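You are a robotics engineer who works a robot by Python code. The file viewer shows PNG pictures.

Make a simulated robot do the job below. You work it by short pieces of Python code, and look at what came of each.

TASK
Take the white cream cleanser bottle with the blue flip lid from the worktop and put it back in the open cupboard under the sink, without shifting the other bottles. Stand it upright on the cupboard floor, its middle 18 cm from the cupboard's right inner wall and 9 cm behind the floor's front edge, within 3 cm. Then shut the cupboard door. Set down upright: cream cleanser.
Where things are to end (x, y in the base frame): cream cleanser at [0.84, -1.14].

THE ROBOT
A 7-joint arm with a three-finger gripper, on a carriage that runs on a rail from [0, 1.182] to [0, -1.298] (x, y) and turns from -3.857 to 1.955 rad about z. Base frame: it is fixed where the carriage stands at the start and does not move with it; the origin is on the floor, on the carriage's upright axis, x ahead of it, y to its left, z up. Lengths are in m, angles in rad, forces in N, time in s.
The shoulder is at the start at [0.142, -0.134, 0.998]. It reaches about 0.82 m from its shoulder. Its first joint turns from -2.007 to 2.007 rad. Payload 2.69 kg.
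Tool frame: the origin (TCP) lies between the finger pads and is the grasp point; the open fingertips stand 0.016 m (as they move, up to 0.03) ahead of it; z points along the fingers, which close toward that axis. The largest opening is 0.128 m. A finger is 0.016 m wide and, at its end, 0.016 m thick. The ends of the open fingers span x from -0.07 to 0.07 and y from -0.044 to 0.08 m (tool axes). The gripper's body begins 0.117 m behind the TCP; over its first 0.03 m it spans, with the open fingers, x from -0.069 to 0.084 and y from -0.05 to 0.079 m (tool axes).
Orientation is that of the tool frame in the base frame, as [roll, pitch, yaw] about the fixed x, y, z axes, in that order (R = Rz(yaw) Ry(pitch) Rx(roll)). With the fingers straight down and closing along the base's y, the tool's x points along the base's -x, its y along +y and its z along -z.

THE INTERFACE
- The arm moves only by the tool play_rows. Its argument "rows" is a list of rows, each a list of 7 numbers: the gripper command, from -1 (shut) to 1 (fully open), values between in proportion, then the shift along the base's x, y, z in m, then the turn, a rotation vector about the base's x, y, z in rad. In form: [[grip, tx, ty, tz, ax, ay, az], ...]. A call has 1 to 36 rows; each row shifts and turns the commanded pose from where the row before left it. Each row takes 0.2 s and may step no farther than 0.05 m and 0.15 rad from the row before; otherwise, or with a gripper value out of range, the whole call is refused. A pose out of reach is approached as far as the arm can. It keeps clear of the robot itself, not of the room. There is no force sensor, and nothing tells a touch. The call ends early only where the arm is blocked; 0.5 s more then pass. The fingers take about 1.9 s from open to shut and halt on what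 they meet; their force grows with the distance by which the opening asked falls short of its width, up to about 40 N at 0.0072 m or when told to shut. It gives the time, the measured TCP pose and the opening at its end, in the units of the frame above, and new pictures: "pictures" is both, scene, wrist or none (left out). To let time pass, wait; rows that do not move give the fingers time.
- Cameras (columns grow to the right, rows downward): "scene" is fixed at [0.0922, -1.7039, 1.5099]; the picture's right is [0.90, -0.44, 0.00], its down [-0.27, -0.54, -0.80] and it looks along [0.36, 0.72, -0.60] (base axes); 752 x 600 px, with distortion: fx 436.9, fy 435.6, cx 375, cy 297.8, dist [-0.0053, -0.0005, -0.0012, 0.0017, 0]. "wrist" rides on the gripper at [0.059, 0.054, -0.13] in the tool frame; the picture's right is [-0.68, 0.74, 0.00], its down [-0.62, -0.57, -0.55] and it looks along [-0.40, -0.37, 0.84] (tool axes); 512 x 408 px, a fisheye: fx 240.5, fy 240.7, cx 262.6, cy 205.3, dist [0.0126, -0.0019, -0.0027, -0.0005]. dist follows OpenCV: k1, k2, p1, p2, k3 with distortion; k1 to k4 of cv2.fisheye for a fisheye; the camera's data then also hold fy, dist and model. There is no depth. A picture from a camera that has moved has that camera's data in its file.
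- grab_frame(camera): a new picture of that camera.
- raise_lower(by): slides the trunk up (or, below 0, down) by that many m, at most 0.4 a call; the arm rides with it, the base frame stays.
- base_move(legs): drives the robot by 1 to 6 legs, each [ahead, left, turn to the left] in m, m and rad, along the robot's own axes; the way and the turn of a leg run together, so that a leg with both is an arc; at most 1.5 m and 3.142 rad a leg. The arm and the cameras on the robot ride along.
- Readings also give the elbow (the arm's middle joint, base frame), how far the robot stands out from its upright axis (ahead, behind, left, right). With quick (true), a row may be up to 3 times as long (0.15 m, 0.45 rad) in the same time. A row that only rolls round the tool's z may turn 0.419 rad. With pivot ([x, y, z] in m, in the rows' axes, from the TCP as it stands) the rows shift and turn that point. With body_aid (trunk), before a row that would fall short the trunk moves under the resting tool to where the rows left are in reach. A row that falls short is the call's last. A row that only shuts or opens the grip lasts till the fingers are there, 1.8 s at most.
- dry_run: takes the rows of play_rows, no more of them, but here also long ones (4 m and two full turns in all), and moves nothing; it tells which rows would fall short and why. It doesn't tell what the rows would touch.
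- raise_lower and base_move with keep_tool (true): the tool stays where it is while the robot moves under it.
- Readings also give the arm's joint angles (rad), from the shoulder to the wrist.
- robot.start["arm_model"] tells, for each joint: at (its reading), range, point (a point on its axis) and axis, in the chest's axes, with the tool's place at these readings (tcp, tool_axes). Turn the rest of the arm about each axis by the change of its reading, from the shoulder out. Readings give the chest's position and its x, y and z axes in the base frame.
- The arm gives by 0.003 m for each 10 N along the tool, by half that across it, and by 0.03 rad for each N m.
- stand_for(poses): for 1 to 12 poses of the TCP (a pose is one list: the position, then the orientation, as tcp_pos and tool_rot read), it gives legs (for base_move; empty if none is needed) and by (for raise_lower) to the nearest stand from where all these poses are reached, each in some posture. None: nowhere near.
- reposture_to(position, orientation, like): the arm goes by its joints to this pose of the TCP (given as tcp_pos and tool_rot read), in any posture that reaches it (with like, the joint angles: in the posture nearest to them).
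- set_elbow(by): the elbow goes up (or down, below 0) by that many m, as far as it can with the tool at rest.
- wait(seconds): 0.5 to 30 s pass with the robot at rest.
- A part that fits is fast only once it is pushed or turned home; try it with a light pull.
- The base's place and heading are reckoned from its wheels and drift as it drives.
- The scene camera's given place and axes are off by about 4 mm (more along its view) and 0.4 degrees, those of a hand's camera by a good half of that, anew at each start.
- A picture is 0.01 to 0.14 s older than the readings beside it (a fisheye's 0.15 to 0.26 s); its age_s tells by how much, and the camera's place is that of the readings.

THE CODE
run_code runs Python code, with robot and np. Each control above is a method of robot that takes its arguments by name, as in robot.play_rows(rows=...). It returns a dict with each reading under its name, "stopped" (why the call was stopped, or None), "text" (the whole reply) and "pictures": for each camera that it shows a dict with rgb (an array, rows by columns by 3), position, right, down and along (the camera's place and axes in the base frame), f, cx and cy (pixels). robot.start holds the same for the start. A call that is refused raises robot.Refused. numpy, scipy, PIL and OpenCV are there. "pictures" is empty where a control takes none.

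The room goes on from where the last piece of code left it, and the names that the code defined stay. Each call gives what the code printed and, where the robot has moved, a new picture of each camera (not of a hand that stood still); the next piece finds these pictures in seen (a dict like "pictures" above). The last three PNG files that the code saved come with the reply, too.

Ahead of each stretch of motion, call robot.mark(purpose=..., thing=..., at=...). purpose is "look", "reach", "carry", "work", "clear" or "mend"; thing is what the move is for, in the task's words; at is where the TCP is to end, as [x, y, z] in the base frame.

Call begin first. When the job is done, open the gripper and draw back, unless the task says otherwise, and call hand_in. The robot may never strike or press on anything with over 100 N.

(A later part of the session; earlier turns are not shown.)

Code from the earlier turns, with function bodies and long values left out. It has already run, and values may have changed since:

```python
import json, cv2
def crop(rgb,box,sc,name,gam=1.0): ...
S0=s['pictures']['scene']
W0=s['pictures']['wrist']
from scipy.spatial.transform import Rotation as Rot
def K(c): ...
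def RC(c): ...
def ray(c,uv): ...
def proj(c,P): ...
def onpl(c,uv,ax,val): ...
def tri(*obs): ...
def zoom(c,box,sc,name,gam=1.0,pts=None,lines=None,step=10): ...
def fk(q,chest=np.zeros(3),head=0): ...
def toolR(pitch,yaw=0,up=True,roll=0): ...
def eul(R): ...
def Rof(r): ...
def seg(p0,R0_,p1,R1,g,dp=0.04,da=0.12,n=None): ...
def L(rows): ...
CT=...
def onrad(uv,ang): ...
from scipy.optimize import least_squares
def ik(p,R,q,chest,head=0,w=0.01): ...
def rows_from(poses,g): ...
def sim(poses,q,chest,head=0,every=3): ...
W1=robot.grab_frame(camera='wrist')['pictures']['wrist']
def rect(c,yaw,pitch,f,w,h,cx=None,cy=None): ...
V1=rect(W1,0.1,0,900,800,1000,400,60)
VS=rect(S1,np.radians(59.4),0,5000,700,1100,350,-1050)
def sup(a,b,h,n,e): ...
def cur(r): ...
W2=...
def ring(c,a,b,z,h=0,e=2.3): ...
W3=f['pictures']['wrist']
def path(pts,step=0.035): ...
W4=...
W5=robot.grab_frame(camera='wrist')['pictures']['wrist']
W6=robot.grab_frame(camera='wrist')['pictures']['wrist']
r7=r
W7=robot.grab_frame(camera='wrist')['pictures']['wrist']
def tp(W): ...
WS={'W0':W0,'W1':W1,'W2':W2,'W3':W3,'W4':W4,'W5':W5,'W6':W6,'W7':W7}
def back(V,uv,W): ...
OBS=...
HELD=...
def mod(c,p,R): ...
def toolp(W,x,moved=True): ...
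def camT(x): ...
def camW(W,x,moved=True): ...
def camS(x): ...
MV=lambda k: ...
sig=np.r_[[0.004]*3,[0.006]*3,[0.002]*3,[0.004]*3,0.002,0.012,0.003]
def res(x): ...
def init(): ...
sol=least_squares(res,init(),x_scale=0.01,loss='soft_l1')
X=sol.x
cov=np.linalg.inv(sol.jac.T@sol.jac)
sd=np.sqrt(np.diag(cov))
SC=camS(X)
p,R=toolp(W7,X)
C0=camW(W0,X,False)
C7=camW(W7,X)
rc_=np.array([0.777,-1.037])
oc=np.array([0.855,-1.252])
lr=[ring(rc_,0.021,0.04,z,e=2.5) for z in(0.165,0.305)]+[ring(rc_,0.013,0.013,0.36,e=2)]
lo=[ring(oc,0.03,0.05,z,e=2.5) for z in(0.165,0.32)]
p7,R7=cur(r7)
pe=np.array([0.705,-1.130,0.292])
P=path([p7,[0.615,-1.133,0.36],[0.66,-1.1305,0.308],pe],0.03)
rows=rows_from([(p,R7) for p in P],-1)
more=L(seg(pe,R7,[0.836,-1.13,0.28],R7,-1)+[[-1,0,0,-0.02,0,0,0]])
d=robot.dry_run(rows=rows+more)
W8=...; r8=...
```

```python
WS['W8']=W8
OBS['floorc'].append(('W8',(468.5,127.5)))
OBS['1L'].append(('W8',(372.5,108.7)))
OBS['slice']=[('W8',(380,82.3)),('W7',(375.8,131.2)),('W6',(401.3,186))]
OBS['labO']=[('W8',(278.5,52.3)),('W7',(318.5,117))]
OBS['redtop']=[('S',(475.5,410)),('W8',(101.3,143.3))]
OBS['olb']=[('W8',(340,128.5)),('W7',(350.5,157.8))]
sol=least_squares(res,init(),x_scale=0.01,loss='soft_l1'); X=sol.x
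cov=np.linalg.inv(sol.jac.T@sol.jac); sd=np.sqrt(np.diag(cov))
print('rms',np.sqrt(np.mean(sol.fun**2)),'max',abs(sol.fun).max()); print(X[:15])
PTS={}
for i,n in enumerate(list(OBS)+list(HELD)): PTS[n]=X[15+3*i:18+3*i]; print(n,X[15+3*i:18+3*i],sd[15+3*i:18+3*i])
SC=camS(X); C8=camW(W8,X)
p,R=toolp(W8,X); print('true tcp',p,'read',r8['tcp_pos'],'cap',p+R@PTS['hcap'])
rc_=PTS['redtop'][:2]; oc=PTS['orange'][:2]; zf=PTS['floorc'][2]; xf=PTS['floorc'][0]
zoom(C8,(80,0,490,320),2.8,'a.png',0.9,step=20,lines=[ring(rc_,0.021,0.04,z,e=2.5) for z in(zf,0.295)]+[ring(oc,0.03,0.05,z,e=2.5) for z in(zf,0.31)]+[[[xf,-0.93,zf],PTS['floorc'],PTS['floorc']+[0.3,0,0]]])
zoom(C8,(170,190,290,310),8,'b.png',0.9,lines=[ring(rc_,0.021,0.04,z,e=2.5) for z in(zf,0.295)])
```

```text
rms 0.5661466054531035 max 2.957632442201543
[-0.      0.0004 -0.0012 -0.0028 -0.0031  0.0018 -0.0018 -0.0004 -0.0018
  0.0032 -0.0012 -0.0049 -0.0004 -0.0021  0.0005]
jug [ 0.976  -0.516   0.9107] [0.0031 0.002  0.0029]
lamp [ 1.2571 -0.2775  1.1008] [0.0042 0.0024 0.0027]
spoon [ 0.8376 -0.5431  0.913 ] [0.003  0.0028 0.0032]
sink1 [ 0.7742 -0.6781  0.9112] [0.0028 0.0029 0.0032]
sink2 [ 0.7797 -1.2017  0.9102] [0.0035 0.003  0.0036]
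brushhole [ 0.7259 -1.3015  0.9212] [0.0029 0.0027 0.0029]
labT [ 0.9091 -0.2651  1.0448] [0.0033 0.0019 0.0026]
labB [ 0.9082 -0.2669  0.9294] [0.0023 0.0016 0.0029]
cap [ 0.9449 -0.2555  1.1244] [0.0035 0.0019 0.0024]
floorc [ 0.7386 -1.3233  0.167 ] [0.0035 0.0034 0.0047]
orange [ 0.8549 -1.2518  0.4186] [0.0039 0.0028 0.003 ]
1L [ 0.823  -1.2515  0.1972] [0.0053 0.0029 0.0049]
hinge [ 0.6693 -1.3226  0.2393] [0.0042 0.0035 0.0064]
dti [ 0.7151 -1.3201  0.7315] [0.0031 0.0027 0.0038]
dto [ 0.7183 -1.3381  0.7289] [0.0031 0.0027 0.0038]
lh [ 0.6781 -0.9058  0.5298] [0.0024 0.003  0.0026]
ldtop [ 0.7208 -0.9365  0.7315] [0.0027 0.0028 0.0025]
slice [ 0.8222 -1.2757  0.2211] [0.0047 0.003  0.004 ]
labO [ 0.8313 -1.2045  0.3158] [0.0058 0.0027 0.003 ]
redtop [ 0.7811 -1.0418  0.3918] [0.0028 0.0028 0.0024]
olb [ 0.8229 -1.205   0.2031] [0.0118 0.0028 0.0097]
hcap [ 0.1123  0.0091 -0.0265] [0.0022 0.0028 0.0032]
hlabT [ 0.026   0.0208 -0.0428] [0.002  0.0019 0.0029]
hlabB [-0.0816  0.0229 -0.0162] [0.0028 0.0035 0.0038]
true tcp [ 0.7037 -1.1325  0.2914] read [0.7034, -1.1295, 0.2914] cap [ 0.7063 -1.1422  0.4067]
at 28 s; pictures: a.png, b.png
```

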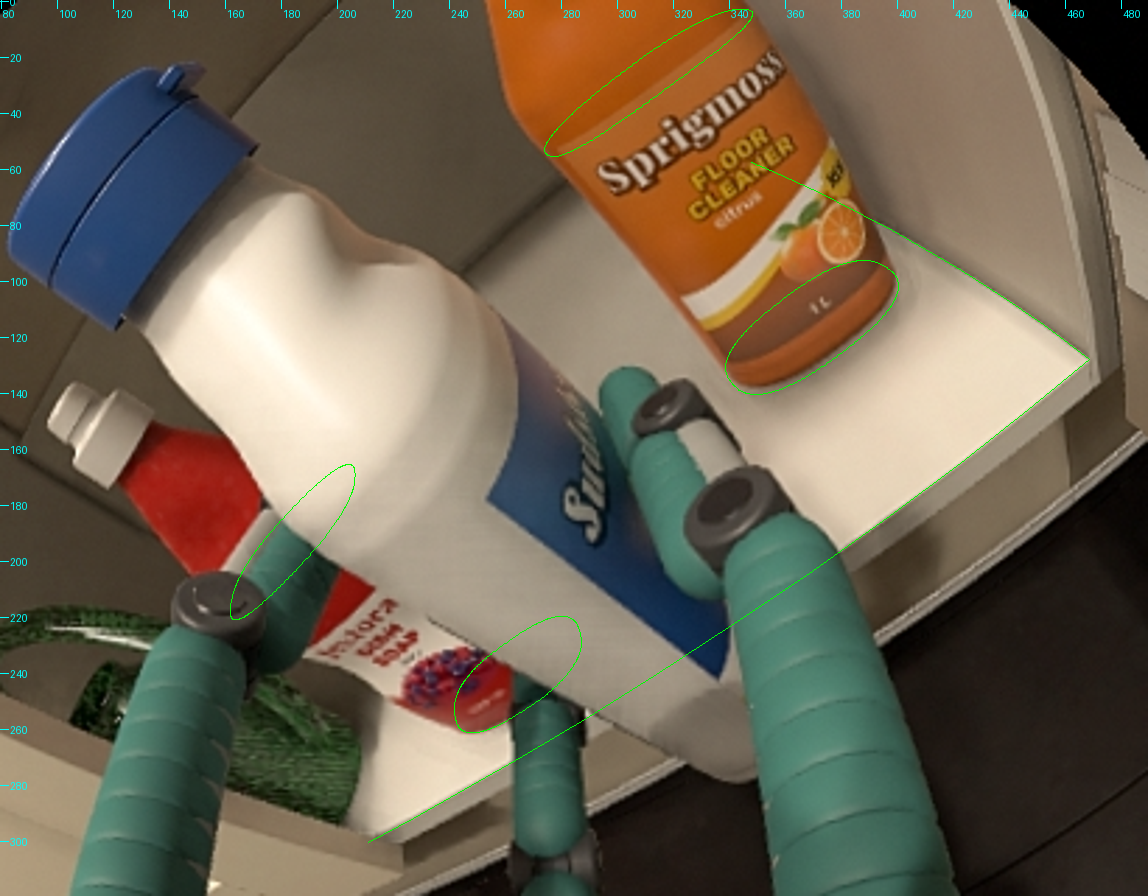

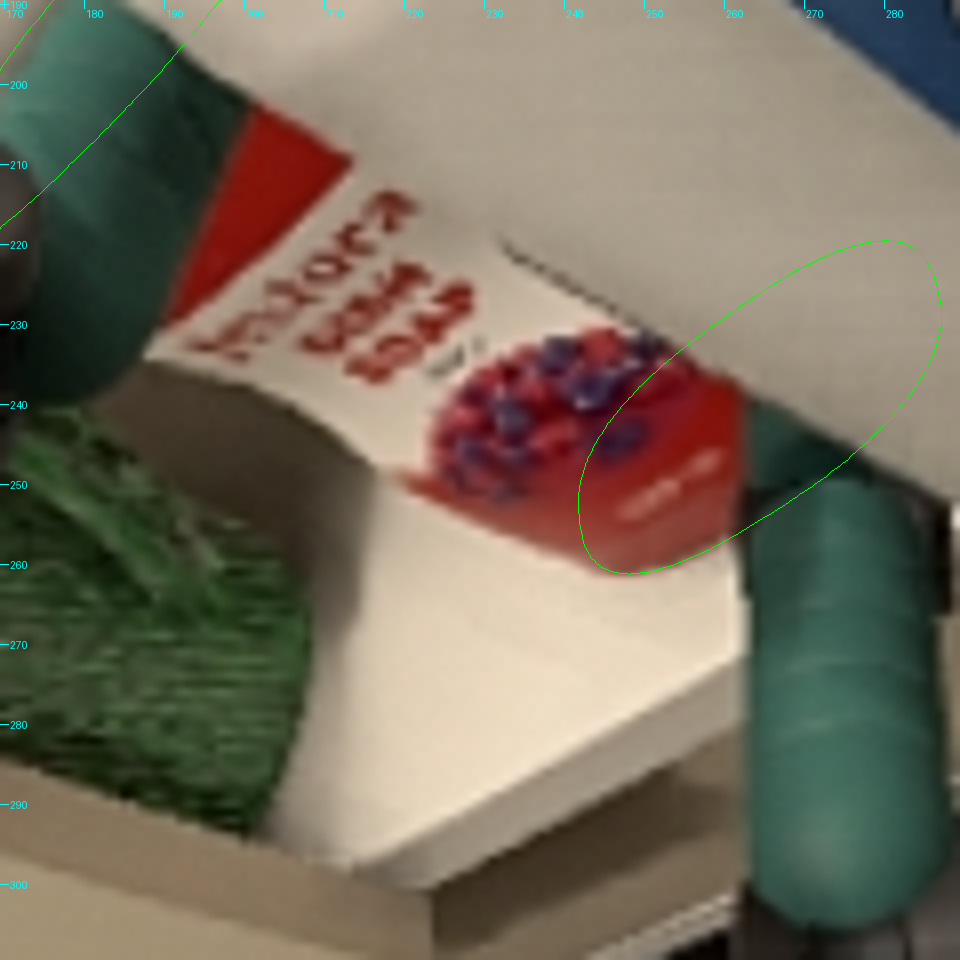

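```python
pf=np.array([0.8345,-1.1315,0.2665])
P=[pe,[0.735,-1.131,0.289],[0.765,-1.1315,0.287],[0.792,-1.1315,0.286],[0.815,-1.1315,0.285],[0.829,-1.1315,0.282],[0.8345,-1.1315,0.276],[0.8345,-1.1315,0.2705],pf]
rows=rows_from([(np.array(p),R7) for p in P],-1)
robot.mark(purpose='carry',thing='cream cleanser',at=[float(x) for x in pf])
r=robot.play_rows(rows=rows,pictures='both'); print(r['text']); r9=r
W9=robot.grab_frame(camera='wrist')['pictures']['wrist']; S9=r['pictures']['scene']
zoom(W9,(0,0,512,408),2.4,'a.png',0.9,step=50)
zoom(W9,(280,220,380,320),9,'b.png',0.9)
```

```text
time_s: 30.2
tcp_pos: [0.8361, -1.1319, 0.2658]
tool_rot: [-3.129, -1.32, -0.008]
width: 0.0647
joint angles: [0.042, 0.55, 1.086, 1.538, 2.098, 1.066, 0.075]
elbow: [0.4416, -1.0539, 0.5235]
joints allow a turn about the tool's z of: [2.967, -4.363]
trunk travel left (down, up): [-0.034, 0.956]
robot x, y, heading: [-0.0003, -0.8948, 0.002]
stands out: [0.873, 0.218, 2.287, 0.613]
chest position: [0.0019, -0.8952, 0.4193]
chest axes: [[1.0, 0.0031, -0.0008], [-0.0031, 1.0, 0.0002], [0.0008, -0.0002, 1.0]]
at 30 s; pictures: scene, wrist, a.png, b.png
```

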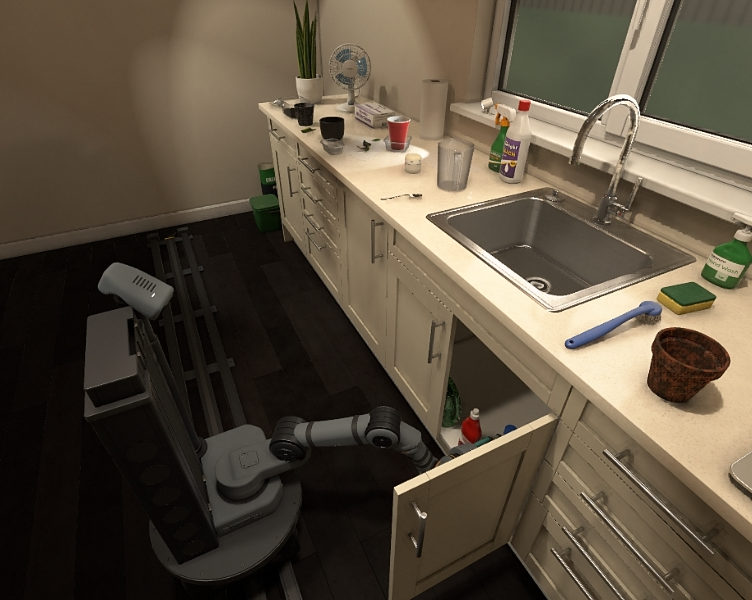

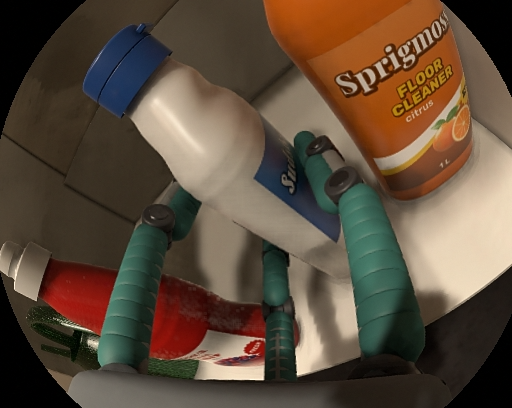

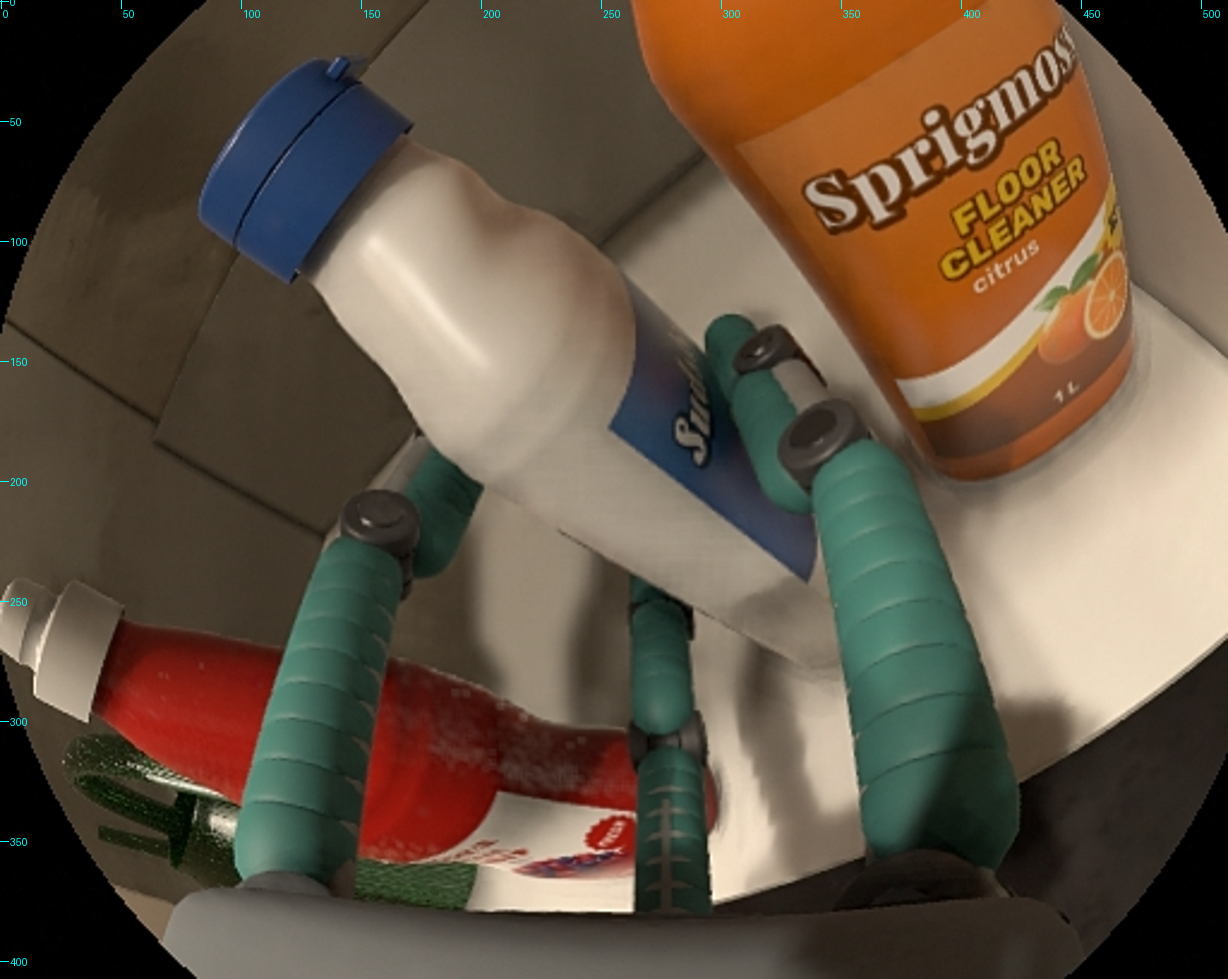

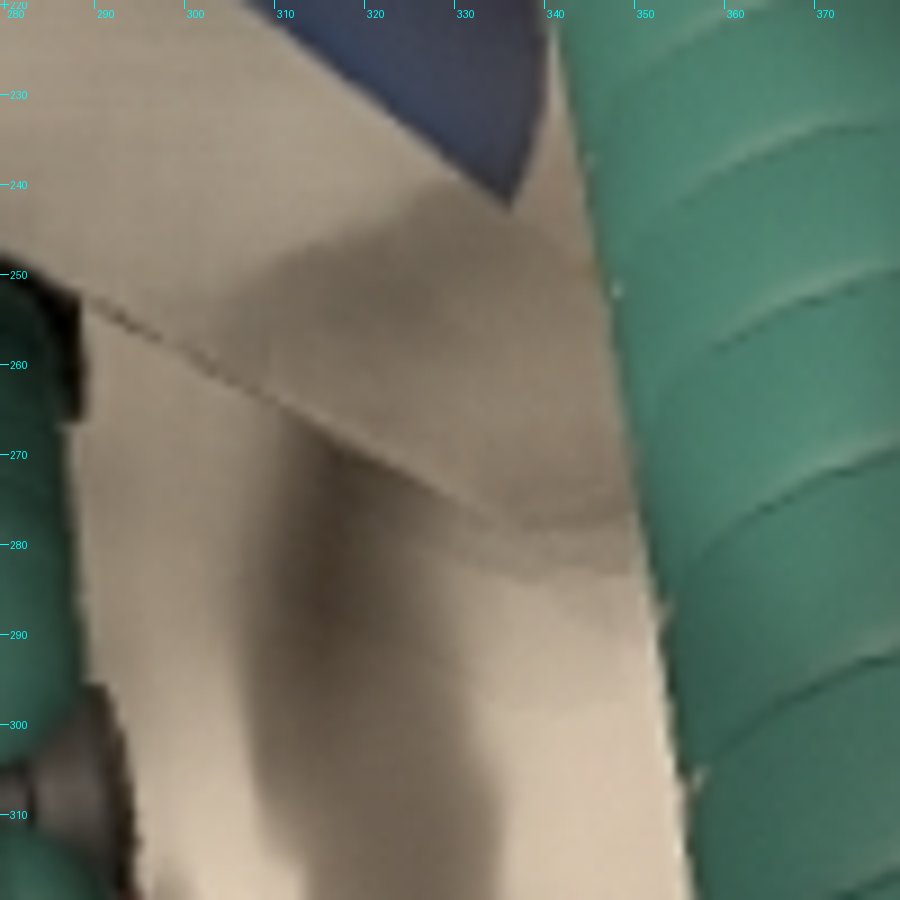

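```python
def edgepts(W,us,v0,v1,sign=-1):
    g=cv2.GaussianBlur(W['rgb'].astype(float).mean(2),(0,0),0.7); out=[]
    for u,a,b in zip(us,v0,v1):
        col=g[int(a):int(b),u]; d=np.gradient(col)*sign; i=np.argmax(d[1:-1])+1
        o=0.5*(d[i-1]-d[i+1])/(d[i-1]-2*d[i]+d[i+1]); out.append((u,int(a)+i+o))
    return out
def along(W,A,B,n=8,w=4):
    us=np.linspace(A[0],B[0],n).astype(int); vs=np.interp(us,[A[0],B[0]],[A[1],B[1]]); return edgepts(W,us,vs-w,vs+w+1)
WS['W9']=W9
E={'W9':along(W9,(445,315),(495,278),w=8)+along(W9,(300,372),(355,358),w=6),
   'W8':along(W8,(385,192),(462,133),w=4)+along(W8,(222,294),(258,274),w=3),
   'W7':along(W7,(383,192.5),(422,163),w=3),'W6':along(W6,(399,237.3),(434,212.3),w=3),'W5':along(W5,(413,279),(443,259),w=3)}
OBS['1L'].append(('W9',(444.3,163))); OBS['slice'].append(('W9',(461.5,123.5))); OBS['labO'].append(('W9',(306.3,59.3)))
def res2(x):
    o=[res(x[:-1])]; j=15+3*list(OBS).index('floorc'); P0=x[j:j+3]; dvec=np.array([x[-1],1,0])
    for k,pts in E.items():
        c=camW(WS[k],x)
        n=np.cross(P0-c['position'],dvec); n/=np.linalg.norm(n)
        o.append([ray(c,uv)[1]@n*240/1.2 for uv in pts])
    return np.r_[np.concatenate(o),x[-1]/0.003]
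sol=least_squares(res2,np.r_[X,0],x_scale=0.01,loss='soft_l1'); X2=sol.x
cov=np.linalg.inv(sol.jac.T@sol.jac); sd=np.sqrt(np.diag(cov))
print('rms',np.sqrt(np.mean(sol.fun**2)),'max',abs(sol.fun).max()); print(X2[:15],X2[-1]); X=X2[:-1]
for i,n in enumerate(list(OBS)+list(HELD)):
    PTS[n]=X[15+3*i:18+3*i]
    if n in('floorc','jug','labB','cap','orange','redtop','dti','dto','ldtop','sink1'): print(n,PTS[n],sd[15+3*i:18+3*i])
p,R=toolp(W9,X); print('tcp',p,'cap',p+R@PTS['hcap'])
# bottle base height: same pixel of the base's rim in W2/W3 (standing on the worktop) and now
C3=camW(W3,X,False); C9=camW(W9,X); print('cam z at grasp',C3['position'],'now',C9['position'])
C1=camW(W1,X,False); C2=camW(W2,X,False)
zoom(W2,(310,230,390,300),11,'a.png',1.3)
zoom(W3,(280,220,380,320),9,'b.png',1.3)
```

```text
rms 0.6325164830828472 max 2.645326786727793
[ 0.0006 -0.0008 -0.0007 -0.0027 -0.0032  0.002  -0.0011  0.0005 -0.0012
  0.0063 -0.0016 -0.0049 -0.0002 -0.0025 -0.0001] 0.00014586161306106795
jug [ 0.9772 -0.5161  0.9109] [0.0029 0.0019 0.0026]
sink1 [ 0.7746 -0.6792  0.9119] [0.0027 0.0029 0.003 ]
labB [ 0.9089 -0.2673  0.9297] [0.0021 0.0015 0.0027]
cap [ 0.9458 -0.2554  1.1249] [0.0034 0.0018 0.0021]
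floorc [ 0.7353 -1.3213  0.173 ] [0.0021 0.0028 0.002 ]
orange [ 0.8555 -1.2522  0.419 ] [0.0037 0.0028 0.0027]
dti [ 0.7155 -1.3211  0.7324] [0.0033 0.0029 0.0039]
dto [ 0.7194 -1.3388  0.7289] [0.003  0.0027 0.0036]
ldtop [ 0.7209 -0.9376  0.7322] [0.0025 0.0028 0.0022]
redtop [ 0.7817 -1.0428  0.3923] [0.0027 0.0029 0.002 ]
tcp [ 0.8339 -1.1335  0.2665] cap [ 0.837  -1.1433  0.3823]
cam z at grasp [ 0.831  -0.3035  1.0958] now [ 0.722  -1.1889  0.3542]
at 30 s; pictures: a.png, b.png
```

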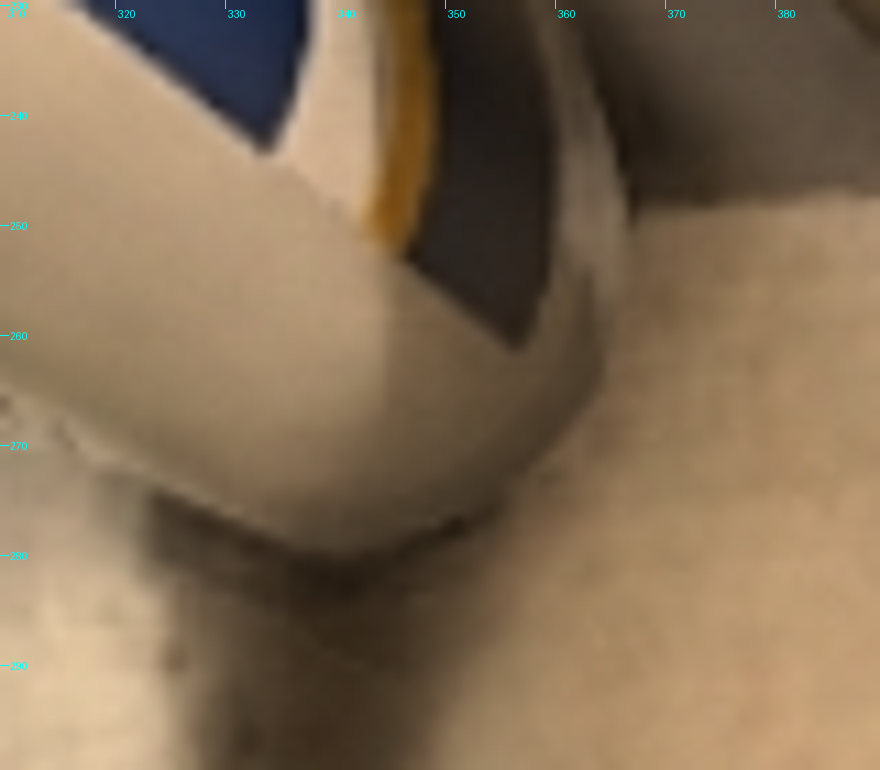

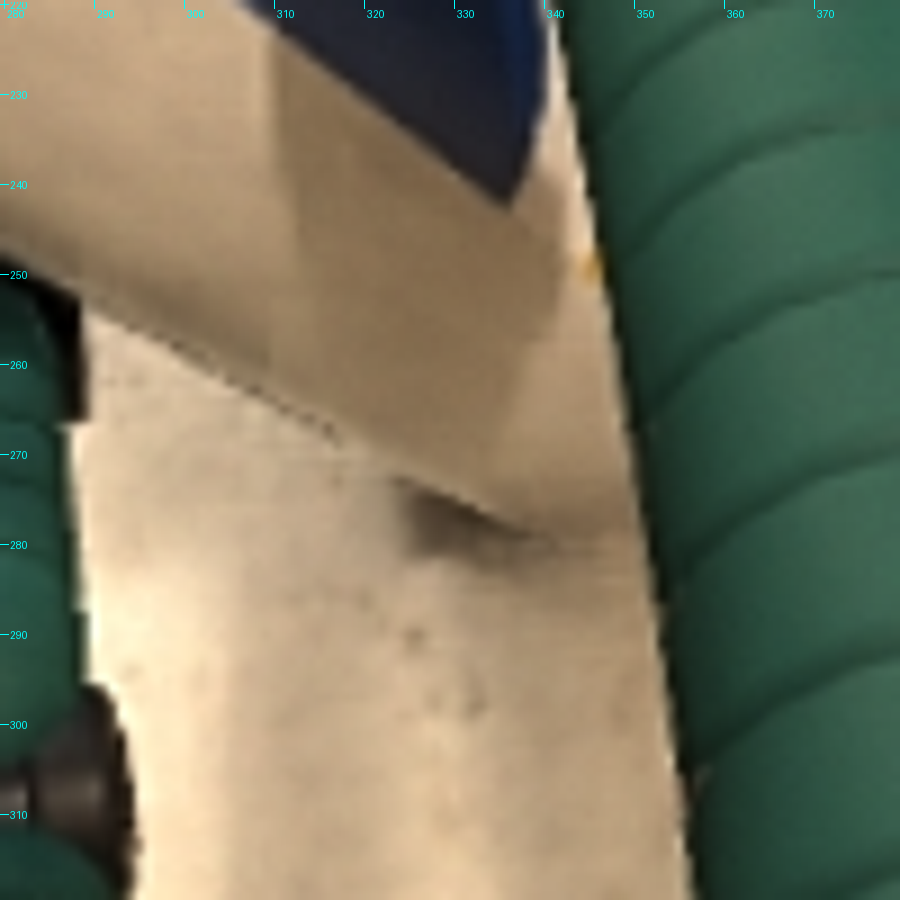

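```python
robot.mark(purpose='carry',thing='cream cleanser',at=[0.8345,-1.1315,0.265])
r=robot.play_rows(rows=[[-1,0,0,-0.0015,0,0,0]]); print(r['tcp_pos'],r['tool_rot'],r['stopped'])
robot.mark(purpose='clear',thing='cream cleanser',at=[0.8345,-1.1315,0.265])
r=robot.play_rows(rows=[[0.25,0,0,0,0,0,0]],pictures='both'); print(r['text']); r10=r
W10=robot.grab_frame(camera='wrist')['pictures']['wrist']; S10=r['pictures']['scene']
zoom(W10,(0,0,512,408),2.4,'a.png',0.9,step=50)
```

```text
[0.8363, -1.1319, 0.2658] [-3.129, -1.319, -0.008] None
time_s: 32.2
tcp_pos: [0.8357, -1.13, 0.263]
tool_rot: [-3.128, -1.319, -0.009]
width: 0.0802
joint angles: [0.042, 0.548, 1.094, 1.532, 2.098, 1.065, 0.073]
elbow: [0.4447, -1.0506, 0.5197]
joints allow a turn about the tool's z of: [2.967, -4.363]
trunk travel left (down, up): [-0.034, 0.956]
robot x, y, heading: [-0.0003, -0.8948, 0.002]
stands out: [0.874, 0.219, 2.287, 0.613]
chest position: [0.0016, -0.8951, 0.4193]
chest axes: [[1.0, 0.0031, 0.0], [-0.0031, 1.0, 0.0], [0.0, 0.0, 1.0]]
at 32 s; pictures: scene, wrist, a.png
```

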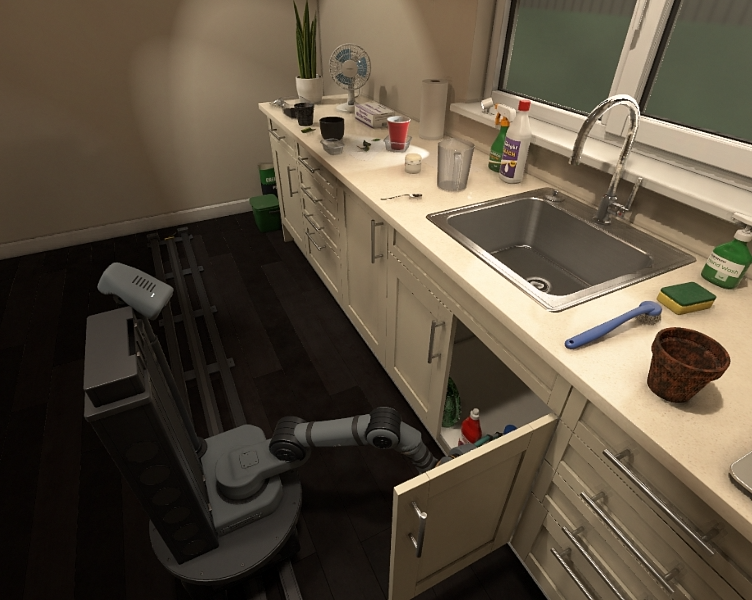

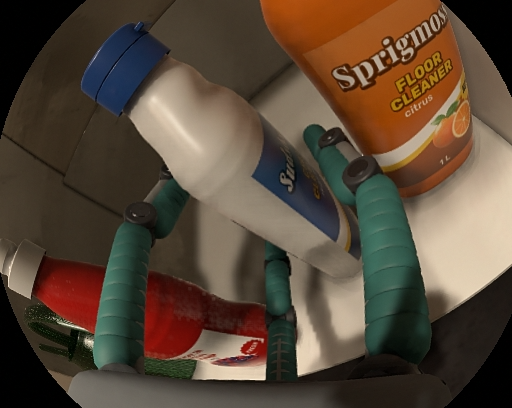

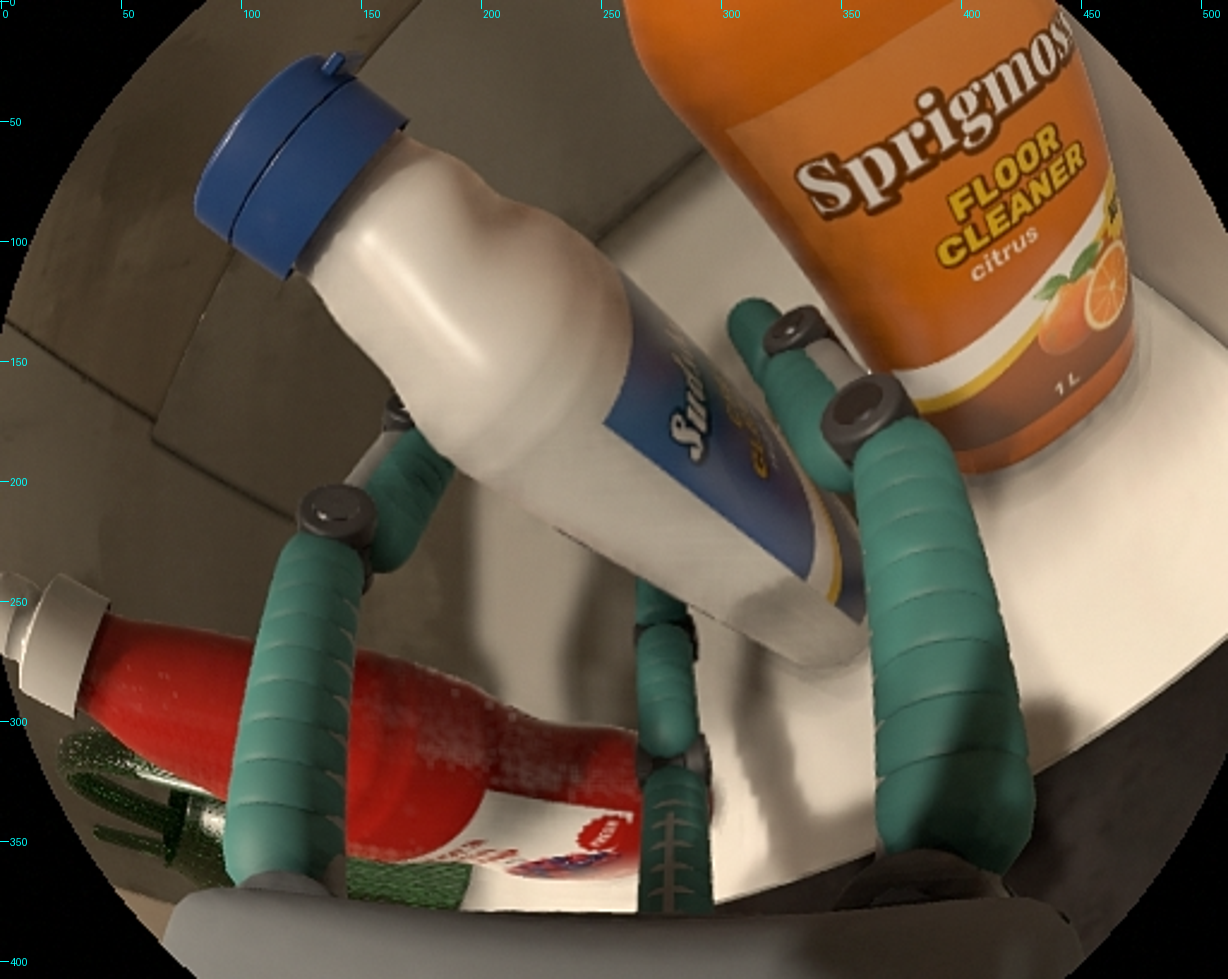

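```python
pa=np.array([0.8345,-1.1315,0.265]); pb=np.array([0.625,-1.14,0.42])
P=[pa,[0.82,-1.1315,0.266],[0.792,-1.1315,0.268],[0.76,-1.1315,0.271],[0.725,-1.132,0.276],[0.69,-1.133,0.288],[0.66,-1.135,0.312],[0.64,-1.137,0.346],[0.629,-1.139,0.384],pb]
g=[0.25]*6+[0.0,-0.3,-0.6]
rows=rows_from([(np.array(p),R7) for p in P],g)
d=robot.dry_run(rows=rows); print(d['text'])
if 'every row' in d['text']:
    robot.mark(purpose='clear',thing='cream cleanser',at=[float(x) for x in pb])
    r=robot.play_rows(rows=rows,pictures='both'); print(r['text']); r11=r
    W11=robot.grab_frame(camera='wrist')['pictures']['wrist']; S11=r['pictures']['scene']
    C11=camW(W11,X); SC=camS(X); zf=0.170
    bc2=np.array([0.837,-1.1433])
    zoom(C11,(100,30,480,330),3,'a.png',0.9,step=20,lines=[ring(bc2,0.042,0.0235,zf+0.01),ring(bc2,0.0195,0.0195,0.3825,e=2),ring(rc_,0.021,0.04,zf,e=2.5),ring(oc,0.03,0.05,zf,e=2.5)],pts=[PTS['redtop'],PTS['orange'],PTS['floorc']])
    zoom(S11,(420,380,560,480),7,'b.png',0.8)
    print([onpl(SC,uv,2,0.73) for uv in [(393.3,486.8),(397.5,494.5),(550,412.5),(557,418.5)]])
```

```text
every row is in reach
time_s: 34.5
tcp_pos: [0.6244, -1.1389, 0.4218]
tool_rot: [-3.128, -1.314, -0.003]
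width: 0.025
joint angles: [0.103, 0.934, 0.323, 2.314, 1.559, 1.29, 0.133]
elbow: [0.2827, -1.0168, 0.6799]
joints allow a turn about the tool's z of: [2.967, -3.84]
trunk travel left (down, up): [-0.034, 0.956]
robot x, y, heading: [-0.0003, -0.8948, 0.002]
stands out: [0.659, 0.218, 2.287, 0.613]
chest position: [0.0016, -0.8951, 0.4193]
chest axes: [[1.0, 0.0031, 0.0], [-0.0031, 1.0, 0.0], [0.0, 0.0, 1.0]]
[array([ 0.3234, -1.3219,  0.73  ]), array([ 0.3232, -1.3387,  0.73  ]), array([ 0.7164, -1.3204,  0.73  ]), array([ 0.7182, -1.3394,  0.73  ])]
at 34 s; pictures: scene, wrist, a.png, b.png
```

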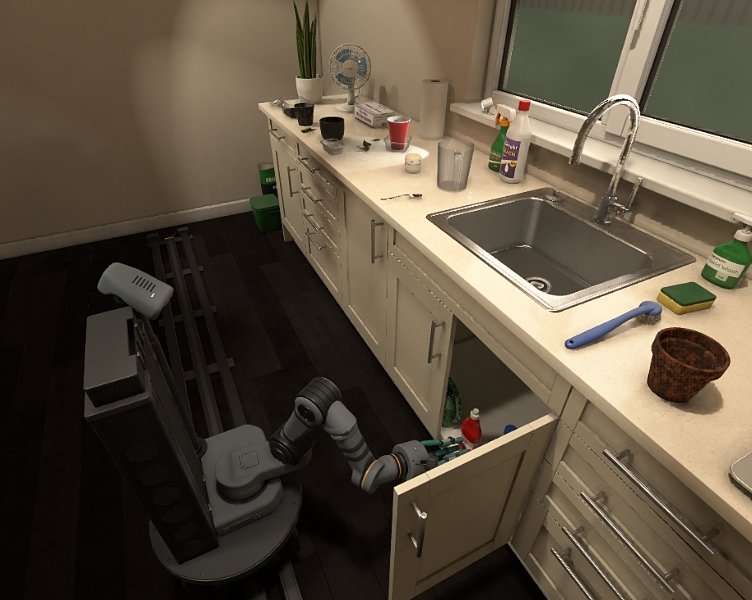

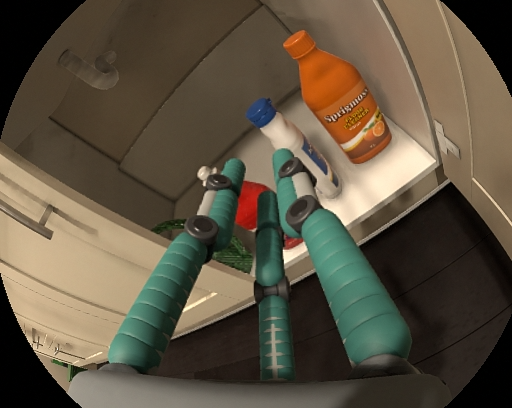

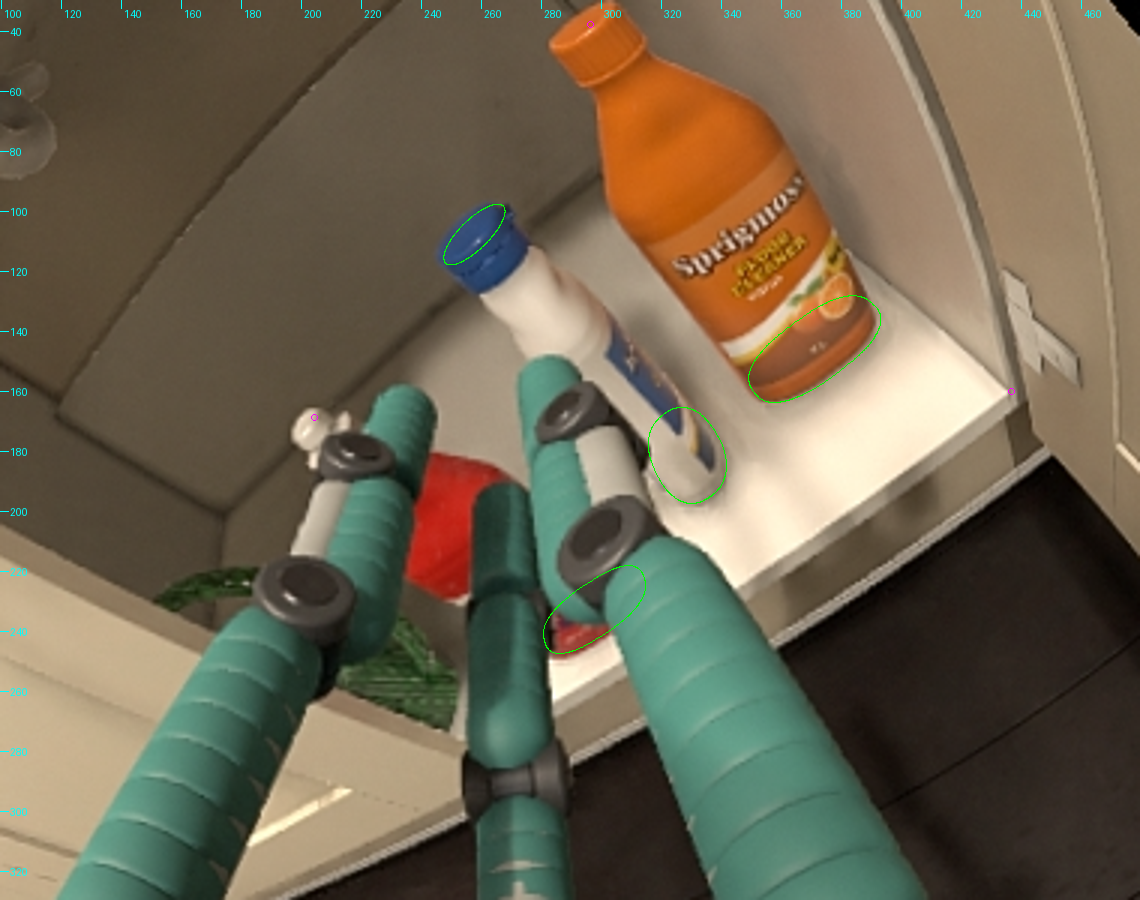

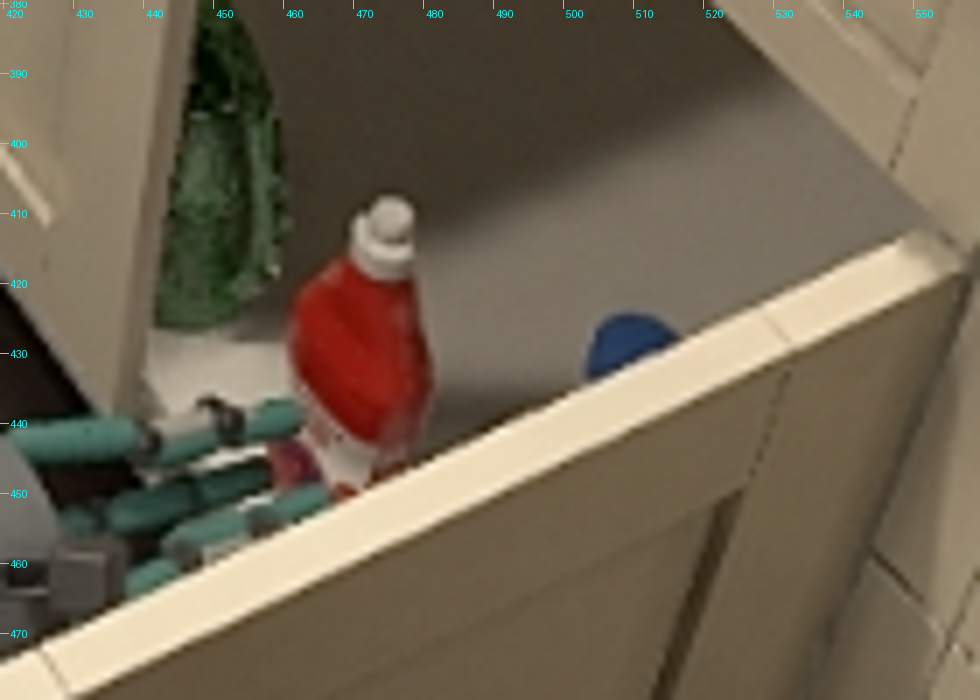

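```python
robot.mark(purpose='reach',thing='cupboard door',at=[0.624,-1.139,0.822])
r=robot.raise_lower(by=0.4); print(r['text']); r12=r
p12,R12=cur(r)
H=np.array([0.7185,-1.3365]); rho=0.28; zT=0.697
def doorpose(th,d,pitch,z=zT,yaw=0):
    u=np.array([-np.sin(th),np.cos(th)]); n=np.array([-np.cos(th),-np.sin(th)])
    R=toolR(pitch,yaw); T=np.r_[H+rho*u+d*n,z]; return T-0.022*R[:,2],R
pS,RS_=doorpose(np.pi/2,0.045,np.radians(50))
P=path([p12,[0.53,-1.24,0.815],[0.455,-1.335,0.805],[0.43,-1.376,0.775],pS],0.032)
from scipy.spatial.transform import Slerp
sl=Slerp([0,1],Rot.from_matrix([R12,RS_]))
ts=np.clip(np.arange(len(P))/(len(P)-5),0,1)
app=[(p,sl(t).as_matrix()) for p,t in zip(P,ts)]
N=20; tt=np.linspace(0,1,N+1)[1:]; ss=0.5*(1-np.cos(np.pi*tt))*0.7+0.3*np.sin(np.pi/2*tt)
sweep=[(pS,RS_),doorpose(np.pi/2,0.028,np.radians(50))]+[doorpose(np.pi/2*(1-s_),0.018,np.radians(50-20*s_)) for s_ in ss]
ra=rows_from(app,-1); rs=rows_from(sweep,-1); print(len(ra),len(rs), max(np.linalg.norm(x[1:4]) for x in rs))
print(robot.dry_run(rows=ra+rs)['text'])
q=sim(app+sweep[1:],np.array(r['joint angles']),r['chest position'],every=2)
```

```text
time_s: 39.6
tcp_pos: [0.6243, -1.1393, 0.8206]
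tool_rot: [-3.13, -1.316, -0.001]
width: 0.025
joint angles: [0.112, 0.922, 0.312, 2.314, 1.559, 1.286, 0.141]
elbow: [0.2799, -1.0178, 1.0758]
trunk travel left (down, up): [-0.434, 0.556]
robot x, y, heading: [-0.0003, -0.8948, 0.002]
stands out: [0.659, 0.218, 2.287, 0.613]
chest position: [0.0003, -0.895, 0.8146]
chest axes: [[1.0, 0.0031, 0.0], [-0.0031, 1.0, 0.0], [0.0, 0.0, 1.0]]
12 21 0.0314985925262718
every row is in reach
0 [ 0.624 -1.139  0.821] [0.11 0.92 0.31 2.31 1.56 1.29 0.14] 0.0 elbow [ 0.28 -1.02  1.08]
2 [ 0.58  -1.184  0.819] [0.26 0.89 0.22 2.22 1.28 1.18 0.45] 0.0 elbow [ 0.25 -1.03  1.09]
4 [ 0.538 -1.231  0.816] [0.4  0.84 0.2  2.07 0.97 1.16 0.74] 0.0 elbow [ 0.24 -1.04  1.09]
6 [ 0.497 -1.28   0.812] [0.52 0.77 0.24 1.87 0.67 1.21 0.97] 0.0 elbow [ 0.23 -1.07  1.09]
8 [ 0.459 -1.329  0.806] [0.62 0.69 0.33 1.63 0.4  1.31 1.14] 0.0 elbow [ 0.22 -1.11  1.08]
10 [ 0.43  -1.376  0.776] [0.72 0.67 0.46 1.55 0.4  1.33 1.04] 0.0 elbow [ 0.21 -1.15  1.06]
12 [ 0.424 -1.382  0.714] [0.68 0.73 0.57 1.64 0.53 1.18 0.91] 0.0 elbow [ 0.21 -1.18  1.04]
14 [ 0.424 -1.342  0.714] [0.61 0.81 0.48 1.82 0.6  1.13 0.83] 0.0 elbow [ 0.21 -1.15  1.05]
16 [ 0.425 -1.307  0.713] [0.55 0.89 0.41 1.97 0.68 1.09 0.73] 0.0 elbow [ 0.21 -1.12  1.06]
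18 [ 0.433 -1.26   0.713] [0.46 0.98 0.33 2.15 0.79 1.06 0.6 ] 0.0 elbow [ 0.22 -1.09  1.08]
20 [ 0.454 -1.206  0.712] [0.35 1.07 0.26 2.32 0.95 1.02 0.47] 0.0 elbow [ 0.23 -1.06  1.08]
22 [ 0.488 -1.155  0.711] [0.19 1.12 0.24 2.44 1.16 0.99 0.35] 0.0 elbow [ 0.24 -1.02  1.09]
24 [ 0.533 -1.112  0.71 ] [0.02 1.13 0.27 2.48 1.4  0.96 0.25] 0.0 elbow [ 0.26 -1.    1.08]
26 [ 0.582 -1.082  0.71 ] [-0.12  1.11  0.34  2.43  1.63  0.94  0.19] 0.0 elbow [ 0.29 -0.98  1.07]
28 [ 0.628 -1.065  0.709] [-0.21  1.06  0.42  2.34  1.79  0.92  0.17] 0.0 elbow [ 0.31 -0.98  1.06]
30 [ 0.661 -1.059  0.708] [-0.24  1.01  0.49  2.25  1.88  0.9   0.17] 0.0 elbow [ 0.33 -0.97  1.05]
32 [ 0.679 -1.057  0.708] [-0.26  0.99  0.52  2.19  1.92  0.89  0.18] 0.0 elbow [ 0.34 -0.97  1.05]
33 [ 0.681 -1.056  0.708] [-0.26  0.98  0.53  2.19  1.92  0.89  0.18] 0.0 elbow [ 0.34 -0.97  1.05]
at 40 s; pictures: scene, wrist
```

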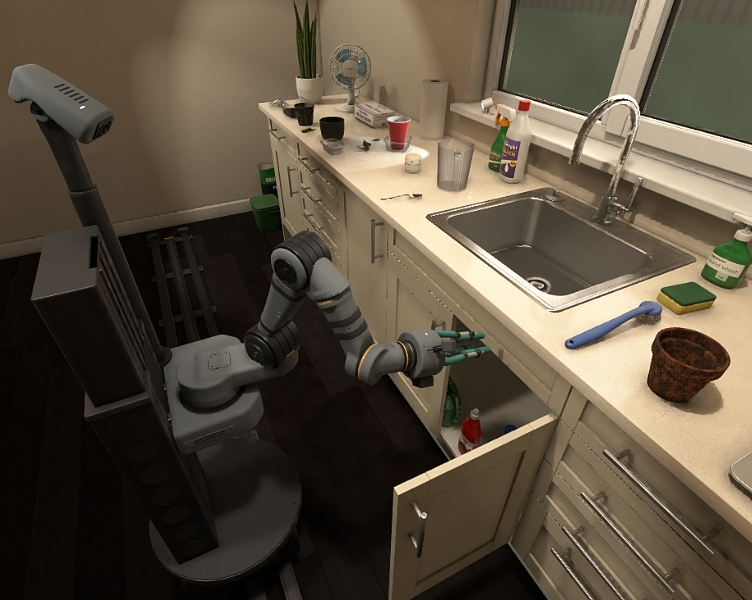

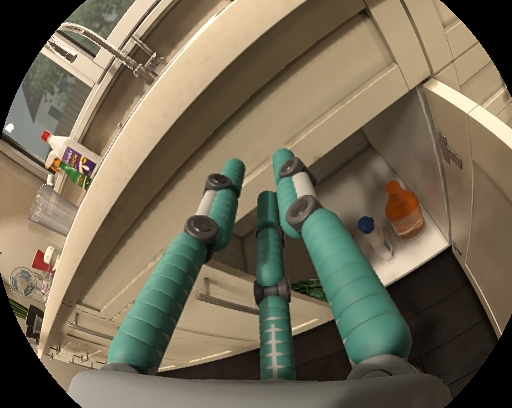

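```python
robot.mark(purpose='reach',thing='cupboard door',at=[float(x) for x in pS])
r=robot.play_rows(rows=ra,pictures='both'); print(r['text']); r13=r
W13=robot.grab_frame(camera='wrist')['pictures']['wrist']; S13=r['pictures']['scene']
zoom(S13,(330,380,530,580),5,'a.png',0.8,step=20)
```

```text
time_s: 42.5
tcp_pos: [0.423, -1.3799, 0.7142]
tool_rot: [3.14, -0.7, 0.001]
width: 0.0024
joint angles: [0.698, 0.716, 0.557, 1.662, 0.543, 1.168, 0.895]
elbow: [0.2094, -1.174, 1.039]
joints allow a turn about the tool's z of: [2.094, -3.84]
trunk travel left (down, up): [-0.434, 0.556]
robot x, y, heading: [-0.0003, -0.8948, 0.002]
stands out: [0.453, 0.219, 2.287, 0.613]
chest position: [0.0001, -0.8948, 0.8146]
chest axes: [[1.0, 0.003, 0.0002], [-0.003, 1.0, -0.0003], [-0.0002, 0.0003, 1.0]]
at 42 s; pictures: scene, wrist, a.png
```

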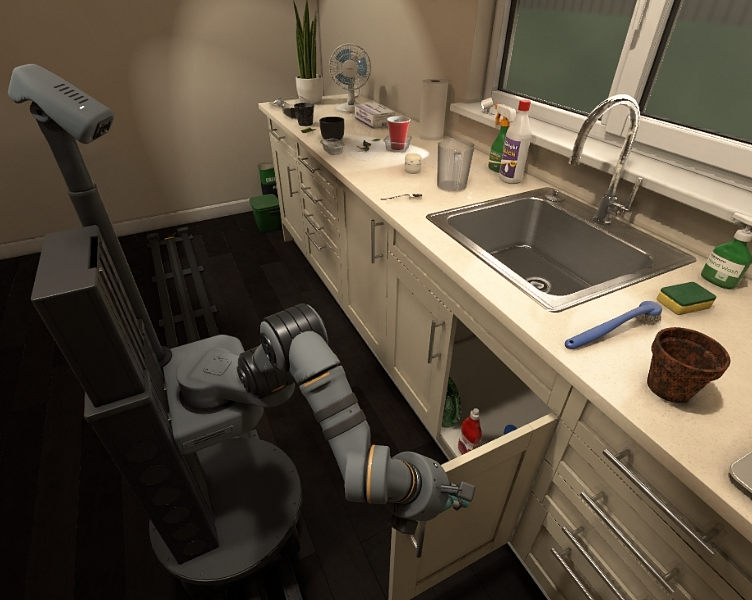

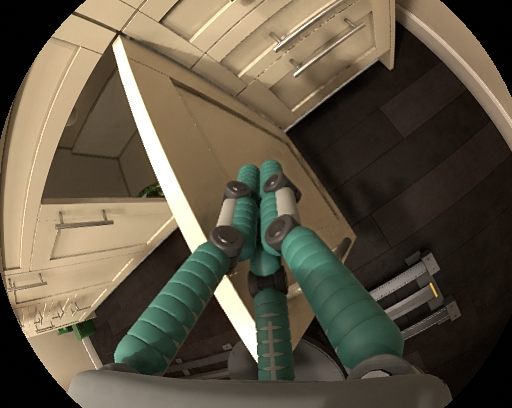

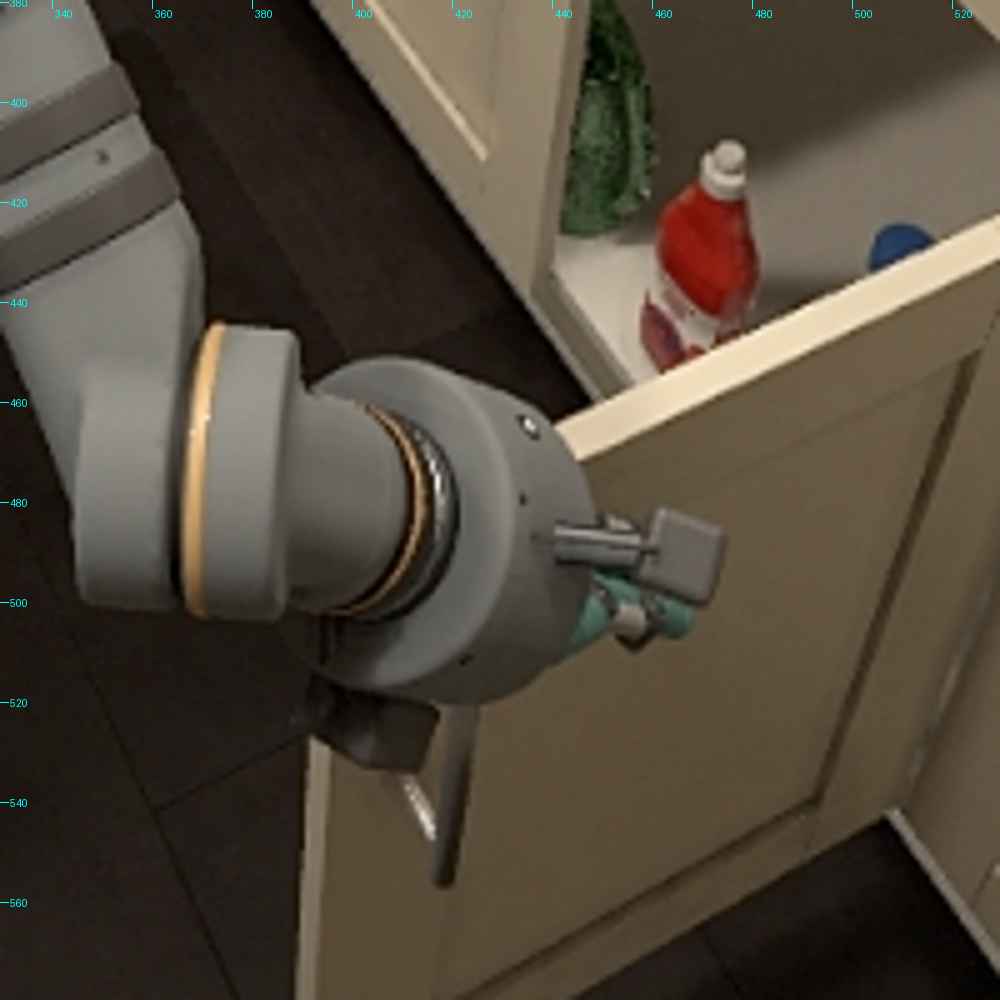

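```python
robot.mark(purpose='work',thing='cupboard door',at=[float(x) for x in sweep[-1][0]])
r=robot.play_rows(rows=rs,pictures='both'); print(r['text']); r14=r
W14=robot.grab_frame(camera='wrist')['pictures']['wrist']; S14=robot.grab_frame(camera='scene')['pictures']['scene']
zoom(S14,(400,270,600,570),4,'a.png',0.8,step=20)
zoom(W14,(0,0,512,408),2.4,'b.png',0.9,step=50)
```

```text
time_s: 46.9
tcp_pos: [0.682, -1.0552, 0.7104]
tool_rot: [-3.139, -1.047, -0.006]
width: 0.0024
joint angles: [-0.405, 1.168, 0.574, 2.091, 1.848, 0.871, 0.253]
elbow: [0.3375, -0.9617, 1.0384]
joints allow a turn about the tool's z of: [2.967, -4.363]
trunk travel left (down, up): [-0.434, 0.556]
robot x, y, heading: [-0.0003, -0.8948, 0.002]
stands out: [0.713, 0.218, 2.287, 0.613]
chest position: [0.0006, -0.8955, 0.8199]
chest axes: [[1.0, 0.003, 0.0], [-0.003, 1.0, 0.0001], [0.0, -0.0001, 1.0]]
at 47 s; pictures: scene, wrist, a.png, b.png
```

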